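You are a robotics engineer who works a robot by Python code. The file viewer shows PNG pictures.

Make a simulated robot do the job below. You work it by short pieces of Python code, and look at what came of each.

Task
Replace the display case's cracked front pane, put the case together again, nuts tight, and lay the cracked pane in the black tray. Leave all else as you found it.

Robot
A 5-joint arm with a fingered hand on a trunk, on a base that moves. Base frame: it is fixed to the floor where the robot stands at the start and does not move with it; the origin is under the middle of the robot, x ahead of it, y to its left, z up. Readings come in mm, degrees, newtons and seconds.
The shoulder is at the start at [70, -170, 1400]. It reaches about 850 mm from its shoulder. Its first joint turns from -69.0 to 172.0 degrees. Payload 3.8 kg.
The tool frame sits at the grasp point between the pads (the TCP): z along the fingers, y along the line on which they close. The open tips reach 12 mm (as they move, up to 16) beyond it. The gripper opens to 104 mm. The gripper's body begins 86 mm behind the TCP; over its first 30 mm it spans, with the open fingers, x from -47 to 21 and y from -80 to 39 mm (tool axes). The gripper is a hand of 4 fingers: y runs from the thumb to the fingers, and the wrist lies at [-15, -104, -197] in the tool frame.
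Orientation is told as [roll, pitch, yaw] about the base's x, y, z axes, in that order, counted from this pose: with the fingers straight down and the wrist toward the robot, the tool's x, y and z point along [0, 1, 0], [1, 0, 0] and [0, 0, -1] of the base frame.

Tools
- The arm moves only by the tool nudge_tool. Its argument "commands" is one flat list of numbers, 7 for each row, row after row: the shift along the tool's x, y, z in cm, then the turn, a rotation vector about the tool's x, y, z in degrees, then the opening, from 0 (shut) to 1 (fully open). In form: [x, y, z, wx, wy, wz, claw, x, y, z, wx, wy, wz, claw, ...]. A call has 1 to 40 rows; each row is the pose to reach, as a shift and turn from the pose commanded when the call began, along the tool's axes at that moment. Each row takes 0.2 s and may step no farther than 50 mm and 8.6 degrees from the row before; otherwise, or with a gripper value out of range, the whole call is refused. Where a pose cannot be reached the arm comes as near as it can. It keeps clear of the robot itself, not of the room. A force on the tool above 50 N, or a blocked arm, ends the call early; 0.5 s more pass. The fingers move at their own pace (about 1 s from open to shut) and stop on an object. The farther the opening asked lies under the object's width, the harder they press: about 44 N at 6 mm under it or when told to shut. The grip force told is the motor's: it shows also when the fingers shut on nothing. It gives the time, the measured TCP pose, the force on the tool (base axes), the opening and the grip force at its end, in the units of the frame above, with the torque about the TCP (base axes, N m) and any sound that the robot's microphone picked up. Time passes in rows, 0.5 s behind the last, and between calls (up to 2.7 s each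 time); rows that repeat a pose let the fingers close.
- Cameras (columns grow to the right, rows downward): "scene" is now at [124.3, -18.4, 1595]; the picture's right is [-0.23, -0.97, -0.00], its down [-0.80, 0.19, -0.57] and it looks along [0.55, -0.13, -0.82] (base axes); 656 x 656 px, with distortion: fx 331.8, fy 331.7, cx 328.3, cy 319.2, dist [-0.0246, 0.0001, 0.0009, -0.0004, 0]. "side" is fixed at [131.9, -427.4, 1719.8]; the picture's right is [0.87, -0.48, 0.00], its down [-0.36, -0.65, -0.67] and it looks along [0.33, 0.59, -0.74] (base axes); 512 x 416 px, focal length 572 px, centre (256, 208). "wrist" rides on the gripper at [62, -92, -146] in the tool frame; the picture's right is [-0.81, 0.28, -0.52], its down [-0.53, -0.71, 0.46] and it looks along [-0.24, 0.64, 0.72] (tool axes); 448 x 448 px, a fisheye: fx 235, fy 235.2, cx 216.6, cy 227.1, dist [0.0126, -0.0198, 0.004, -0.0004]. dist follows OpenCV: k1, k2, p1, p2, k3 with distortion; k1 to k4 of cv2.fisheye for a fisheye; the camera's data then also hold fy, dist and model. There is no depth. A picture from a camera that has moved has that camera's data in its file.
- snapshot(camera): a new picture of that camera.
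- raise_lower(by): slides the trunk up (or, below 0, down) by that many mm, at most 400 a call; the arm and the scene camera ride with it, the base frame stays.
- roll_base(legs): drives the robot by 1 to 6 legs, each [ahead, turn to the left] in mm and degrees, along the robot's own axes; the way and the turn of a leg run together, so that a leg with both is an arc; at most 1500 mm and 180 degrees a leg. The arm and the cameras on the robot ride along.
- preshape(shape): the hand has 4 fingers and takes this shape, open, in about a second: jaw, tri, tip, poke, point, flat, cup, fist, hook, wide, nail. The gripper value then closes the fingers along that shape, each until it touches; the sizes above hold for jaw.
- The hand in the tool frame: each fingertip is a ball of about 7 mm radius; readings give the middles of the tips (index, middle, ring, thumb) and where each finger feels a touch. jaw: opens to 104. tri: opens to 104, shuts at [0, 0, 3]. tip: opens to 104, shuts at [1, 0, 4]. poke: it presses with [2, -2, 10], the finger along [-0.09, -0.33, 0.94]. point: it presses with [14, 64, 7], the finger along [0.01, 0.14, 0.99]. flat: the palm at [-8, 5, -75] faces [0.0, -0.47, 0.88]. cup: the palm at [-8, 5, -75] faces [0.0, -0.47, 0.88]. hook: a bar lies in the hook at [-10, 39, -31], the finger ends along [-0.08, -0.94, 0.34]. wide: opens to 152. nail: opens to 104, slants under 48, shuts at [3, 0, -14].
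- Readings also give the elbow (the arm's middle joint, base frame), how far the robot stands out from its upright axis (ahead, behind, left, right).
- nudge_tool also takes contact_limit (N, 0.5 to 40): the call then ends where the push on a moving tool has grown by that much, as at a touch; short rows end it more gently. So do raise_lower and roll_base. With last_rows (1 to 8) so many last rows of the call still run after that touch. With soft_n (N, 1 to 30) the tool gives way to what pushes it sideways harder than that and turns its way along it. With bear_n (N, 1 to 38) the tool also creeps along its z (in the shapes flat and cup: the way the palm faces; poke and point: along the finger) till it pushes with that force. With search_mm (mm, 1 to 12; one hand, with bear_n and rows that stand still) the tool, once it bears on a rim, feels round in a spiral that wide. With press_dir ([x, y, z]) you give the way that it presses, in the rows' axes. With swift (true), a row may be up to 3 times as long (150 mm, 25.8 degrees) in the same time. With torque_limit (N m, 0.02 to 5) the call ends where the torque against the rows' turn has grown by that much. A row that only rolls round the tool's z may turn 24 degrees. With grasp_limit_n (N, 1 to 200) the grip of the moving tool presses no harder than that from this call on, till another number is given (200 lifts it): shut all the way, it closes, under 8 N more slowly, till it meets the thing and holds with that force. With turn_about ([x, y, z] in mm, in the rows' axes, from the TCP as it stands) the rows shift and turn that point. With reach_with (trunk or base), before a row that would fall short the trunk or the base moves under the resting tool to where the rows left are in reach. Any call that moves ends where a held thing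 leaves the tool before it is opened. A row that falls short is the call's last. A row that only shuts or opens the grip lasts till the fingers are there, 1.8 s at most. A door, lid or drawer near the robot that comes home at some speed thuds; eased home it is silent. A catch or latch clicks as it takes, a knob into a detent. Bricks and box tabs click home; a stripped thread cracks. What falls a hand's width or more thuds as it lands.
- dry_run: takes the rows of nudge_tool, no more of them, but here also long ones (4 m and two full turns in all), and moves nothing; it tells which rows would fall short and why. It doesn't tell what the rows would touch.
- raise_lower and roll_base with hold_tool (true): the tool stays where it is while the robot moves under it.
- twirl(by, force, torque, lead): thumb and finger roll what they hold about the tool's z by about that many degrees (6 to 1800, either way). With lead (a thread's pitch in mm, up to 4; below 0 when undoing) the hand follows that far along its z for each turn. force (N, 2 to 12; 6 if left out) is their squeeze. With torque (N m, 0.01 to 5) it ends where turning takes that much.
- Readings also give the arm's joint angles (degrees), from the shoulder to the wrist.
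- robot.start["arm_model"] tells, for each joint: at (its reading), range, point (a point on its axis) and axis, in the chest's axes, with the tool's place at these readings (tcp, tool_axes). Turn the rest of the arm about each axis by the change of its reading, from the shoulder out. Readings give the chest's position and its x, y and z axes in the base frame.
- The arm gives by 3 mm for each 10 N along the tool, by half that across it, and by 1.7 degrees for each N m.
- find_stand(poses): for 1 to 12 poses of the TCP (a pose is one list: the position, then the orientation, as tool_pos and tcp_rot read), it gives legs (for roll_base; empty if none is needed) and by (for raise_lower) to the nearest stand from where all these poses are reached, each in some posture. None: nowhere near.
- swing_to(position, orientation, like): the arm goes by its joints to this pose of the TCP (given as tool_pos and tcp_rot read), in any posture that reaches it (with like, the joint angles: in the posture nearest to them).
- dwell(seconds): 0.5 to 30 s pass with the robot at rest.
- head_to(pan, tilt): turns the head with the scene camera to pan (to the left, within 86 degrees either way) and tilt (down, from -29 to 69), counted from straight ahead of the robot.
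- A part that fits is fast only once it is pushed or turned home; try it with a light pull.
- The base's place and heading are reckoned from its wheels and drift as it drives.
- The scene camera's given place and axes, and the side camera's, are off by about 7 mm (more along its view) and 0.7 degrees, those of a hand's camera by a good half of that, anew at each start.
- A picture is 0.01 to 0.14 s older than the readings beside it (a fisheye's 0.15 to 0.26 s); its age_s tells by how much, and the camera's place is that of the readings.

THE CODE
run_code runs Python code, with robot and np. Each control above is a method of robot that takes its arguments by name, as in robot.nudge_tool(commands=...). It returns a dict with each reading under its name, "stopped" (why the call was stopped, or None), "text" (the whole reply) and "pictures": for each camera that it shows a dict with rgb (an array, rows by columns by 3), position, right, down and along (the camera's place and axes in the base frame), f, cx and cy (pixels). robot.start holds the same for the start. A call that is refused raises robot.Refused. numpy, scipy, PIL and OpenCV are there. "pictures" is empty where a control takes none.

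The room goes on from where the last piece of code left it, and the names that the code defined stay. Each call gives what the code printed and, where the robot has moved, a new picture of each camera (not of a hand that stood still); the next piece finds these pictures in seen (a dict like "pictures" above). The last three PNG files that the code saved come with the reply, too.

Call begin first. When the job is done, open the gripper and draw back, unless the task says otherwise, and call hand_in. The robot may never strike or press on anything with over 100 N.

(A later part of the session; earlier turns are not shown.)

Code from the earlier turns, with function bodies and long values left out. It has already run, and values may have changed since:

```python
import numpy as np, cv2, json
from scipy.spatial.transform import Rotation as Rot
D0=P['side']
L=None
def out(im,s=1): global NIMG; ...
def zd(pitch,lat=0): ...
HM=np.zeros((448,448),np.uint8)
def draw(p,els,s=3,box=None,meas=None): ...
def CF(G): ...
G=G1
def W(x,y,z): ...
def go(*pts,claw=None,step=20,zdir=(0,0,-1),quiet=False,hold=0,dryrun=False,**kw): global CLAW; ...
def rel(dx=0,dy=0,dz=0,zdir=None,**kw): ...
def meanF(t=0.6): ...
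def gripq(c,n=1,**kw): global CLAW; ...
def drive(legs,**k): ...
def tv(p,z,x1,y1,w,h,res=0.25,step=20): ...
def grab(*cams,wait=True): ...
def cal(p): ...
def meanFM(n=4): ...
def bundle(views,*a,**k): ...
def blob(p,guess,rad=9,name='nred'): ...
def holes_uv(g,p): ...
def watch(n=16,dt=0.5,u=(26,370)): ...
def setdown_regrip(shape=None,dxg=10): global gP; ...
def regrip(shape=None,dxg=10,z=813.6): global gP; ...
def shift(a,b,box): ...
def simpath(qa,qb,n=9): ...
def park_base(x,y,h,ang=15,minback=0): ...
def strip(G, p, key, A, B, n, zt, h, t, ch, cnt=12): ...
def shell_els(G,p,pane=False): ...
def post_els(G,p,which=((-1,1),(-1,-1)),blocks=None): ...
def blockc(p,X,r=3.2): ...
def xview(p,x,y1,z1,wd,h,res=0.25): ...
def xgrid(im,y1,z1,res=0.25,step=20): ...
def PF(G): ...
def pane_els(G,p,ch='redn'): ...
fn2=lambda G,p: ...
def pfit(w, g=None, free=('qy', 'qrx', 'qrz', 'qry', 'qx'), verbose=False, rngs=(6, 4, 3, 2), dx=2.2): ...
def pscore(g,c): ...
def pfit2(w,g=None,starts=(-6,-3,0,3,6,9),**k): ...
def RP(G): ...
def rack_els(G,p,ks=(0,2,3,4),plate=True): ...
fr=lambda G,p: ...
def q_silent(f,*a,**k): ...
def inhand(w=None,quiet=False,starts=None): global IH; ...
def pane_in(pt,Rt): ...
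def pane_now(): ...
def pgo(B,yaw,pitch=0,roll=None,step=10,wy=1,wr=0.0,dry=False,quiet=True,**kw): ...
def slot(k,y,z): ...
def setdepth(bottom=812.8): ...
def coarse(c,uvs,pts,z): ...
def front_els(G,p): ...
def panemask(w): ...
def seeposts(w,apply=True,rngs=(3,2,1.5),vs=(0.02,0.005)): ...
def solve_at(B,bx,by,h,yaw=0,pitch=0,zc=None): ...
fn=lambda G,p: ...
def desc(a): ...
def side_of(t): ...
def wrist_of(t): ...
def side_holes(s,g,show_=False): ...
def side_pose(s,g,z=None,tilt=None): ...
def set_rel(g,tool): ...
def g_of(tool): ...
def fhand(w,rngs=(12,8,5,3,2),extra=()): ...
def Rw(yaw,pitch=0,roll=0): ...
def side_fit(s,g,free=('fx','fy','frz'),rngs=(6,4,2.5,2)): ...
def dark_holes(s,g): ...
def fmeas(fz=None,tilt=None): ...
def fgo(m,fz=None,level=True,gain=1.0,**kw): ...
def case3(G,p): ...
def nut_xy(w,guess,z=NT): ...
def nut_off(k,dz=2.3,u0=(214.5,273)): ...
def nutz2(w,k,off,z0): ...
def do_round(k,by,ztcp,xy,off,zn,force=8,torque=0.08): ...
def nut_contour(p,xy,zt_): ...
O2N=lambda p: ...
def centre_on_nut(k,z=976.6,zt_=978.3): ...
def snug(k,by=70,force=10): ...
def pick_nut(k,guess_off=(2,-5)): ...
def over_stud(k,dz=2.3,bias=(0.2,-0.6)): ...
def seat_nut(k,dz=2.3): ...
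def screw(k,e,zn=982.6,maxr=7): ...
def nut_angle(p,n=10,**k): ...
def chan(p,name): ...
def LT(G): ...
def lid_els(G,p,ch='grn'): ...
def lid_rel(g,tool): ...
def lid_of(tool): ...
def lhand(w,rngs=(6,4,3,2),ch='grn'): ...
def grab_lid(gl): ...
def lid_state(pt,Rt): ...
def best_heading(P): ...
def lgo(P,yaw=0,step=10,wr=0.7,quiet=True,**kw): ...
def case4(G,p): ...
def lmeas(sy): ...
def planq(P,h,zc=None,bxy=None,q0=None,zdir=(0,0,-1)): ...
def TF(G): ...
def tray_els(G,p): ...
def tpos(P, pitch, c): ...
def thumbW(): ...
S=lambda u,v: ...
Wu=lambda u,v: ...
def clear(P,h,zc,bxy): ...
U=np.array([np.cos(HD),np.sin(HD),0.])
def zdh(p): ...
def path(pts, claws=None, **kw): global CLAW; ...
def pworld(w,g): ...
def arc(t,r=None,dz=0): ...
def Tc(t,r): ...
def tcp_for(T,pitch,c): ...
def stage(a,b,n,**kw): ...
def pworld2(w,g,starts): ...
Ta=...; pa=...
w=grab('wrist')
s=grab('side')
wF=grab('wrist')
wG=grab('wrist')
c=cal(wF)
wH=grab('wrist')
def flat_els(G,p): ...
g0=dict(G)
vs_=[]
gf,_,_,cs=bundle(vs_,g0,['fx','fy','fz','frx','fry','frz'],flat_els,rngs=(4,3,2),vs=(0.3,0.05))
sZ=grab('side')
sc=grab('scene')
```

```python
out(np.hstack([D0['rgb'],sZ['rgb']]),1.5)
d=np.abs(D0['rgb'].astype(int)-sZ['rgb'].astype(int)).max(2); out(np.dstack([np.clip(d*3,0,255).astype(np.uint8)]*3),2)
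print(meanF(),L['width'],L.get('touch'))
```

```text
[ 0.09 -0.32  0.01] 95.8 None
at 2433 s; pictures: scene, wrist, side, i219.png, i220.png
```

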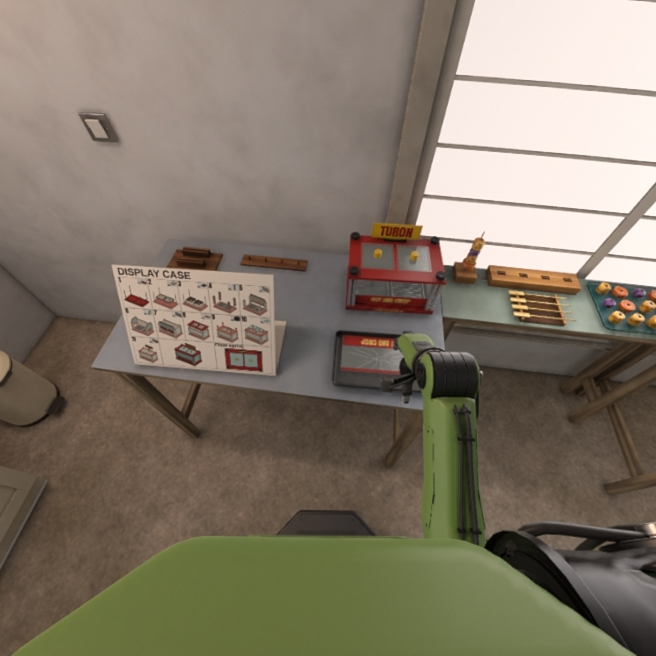

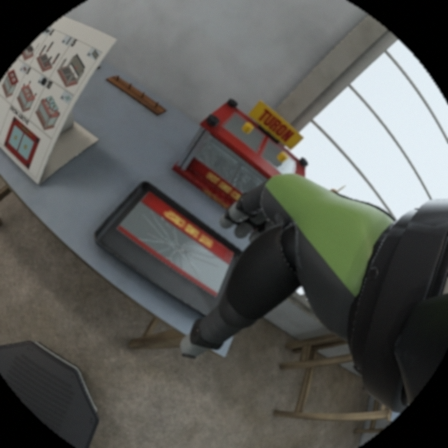

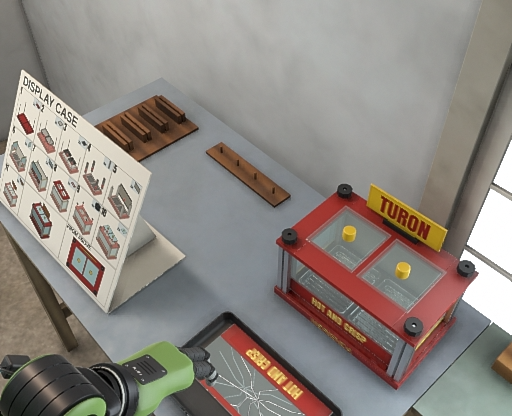

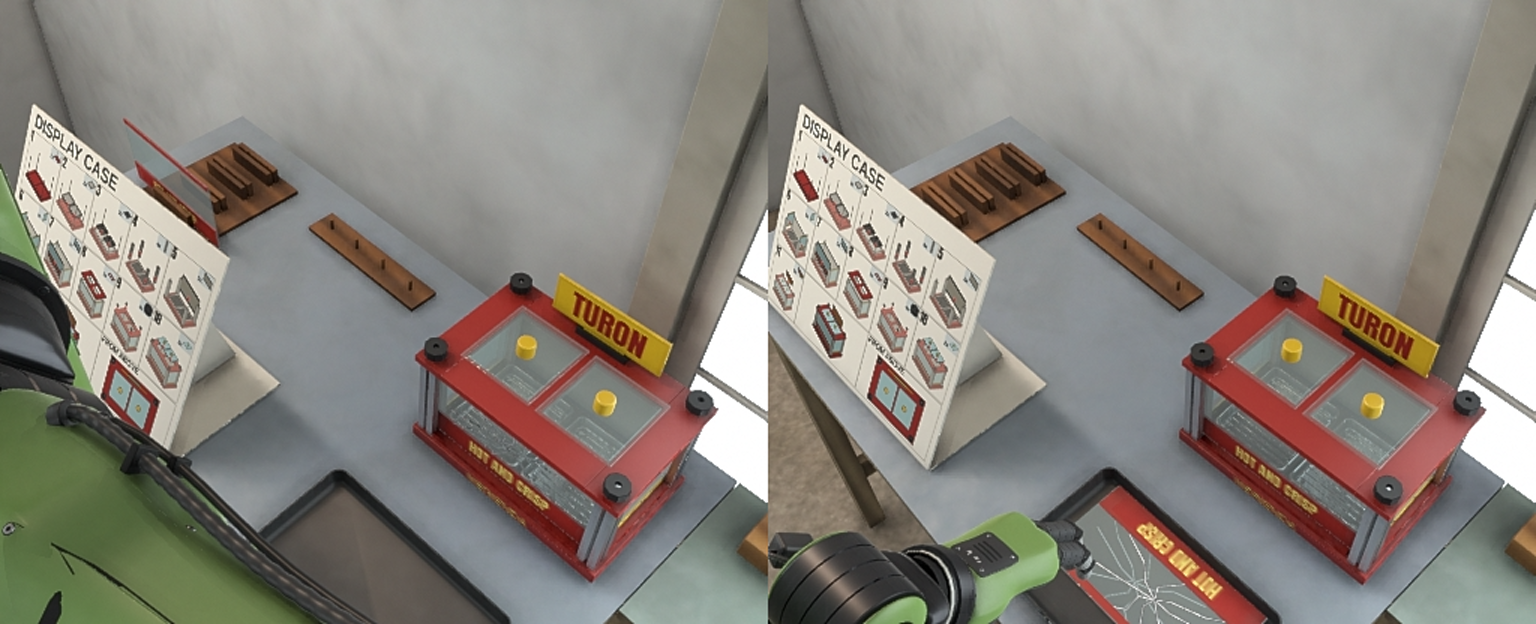

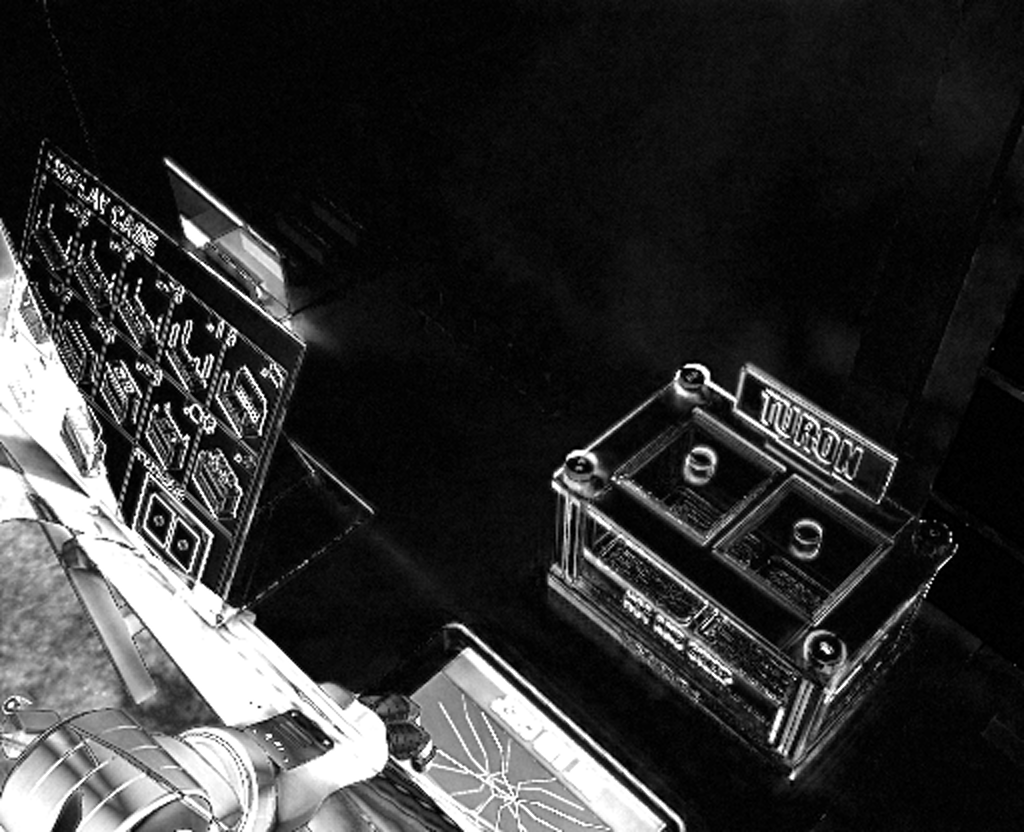

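Request:
hand_in()

```text
Handed in.
```

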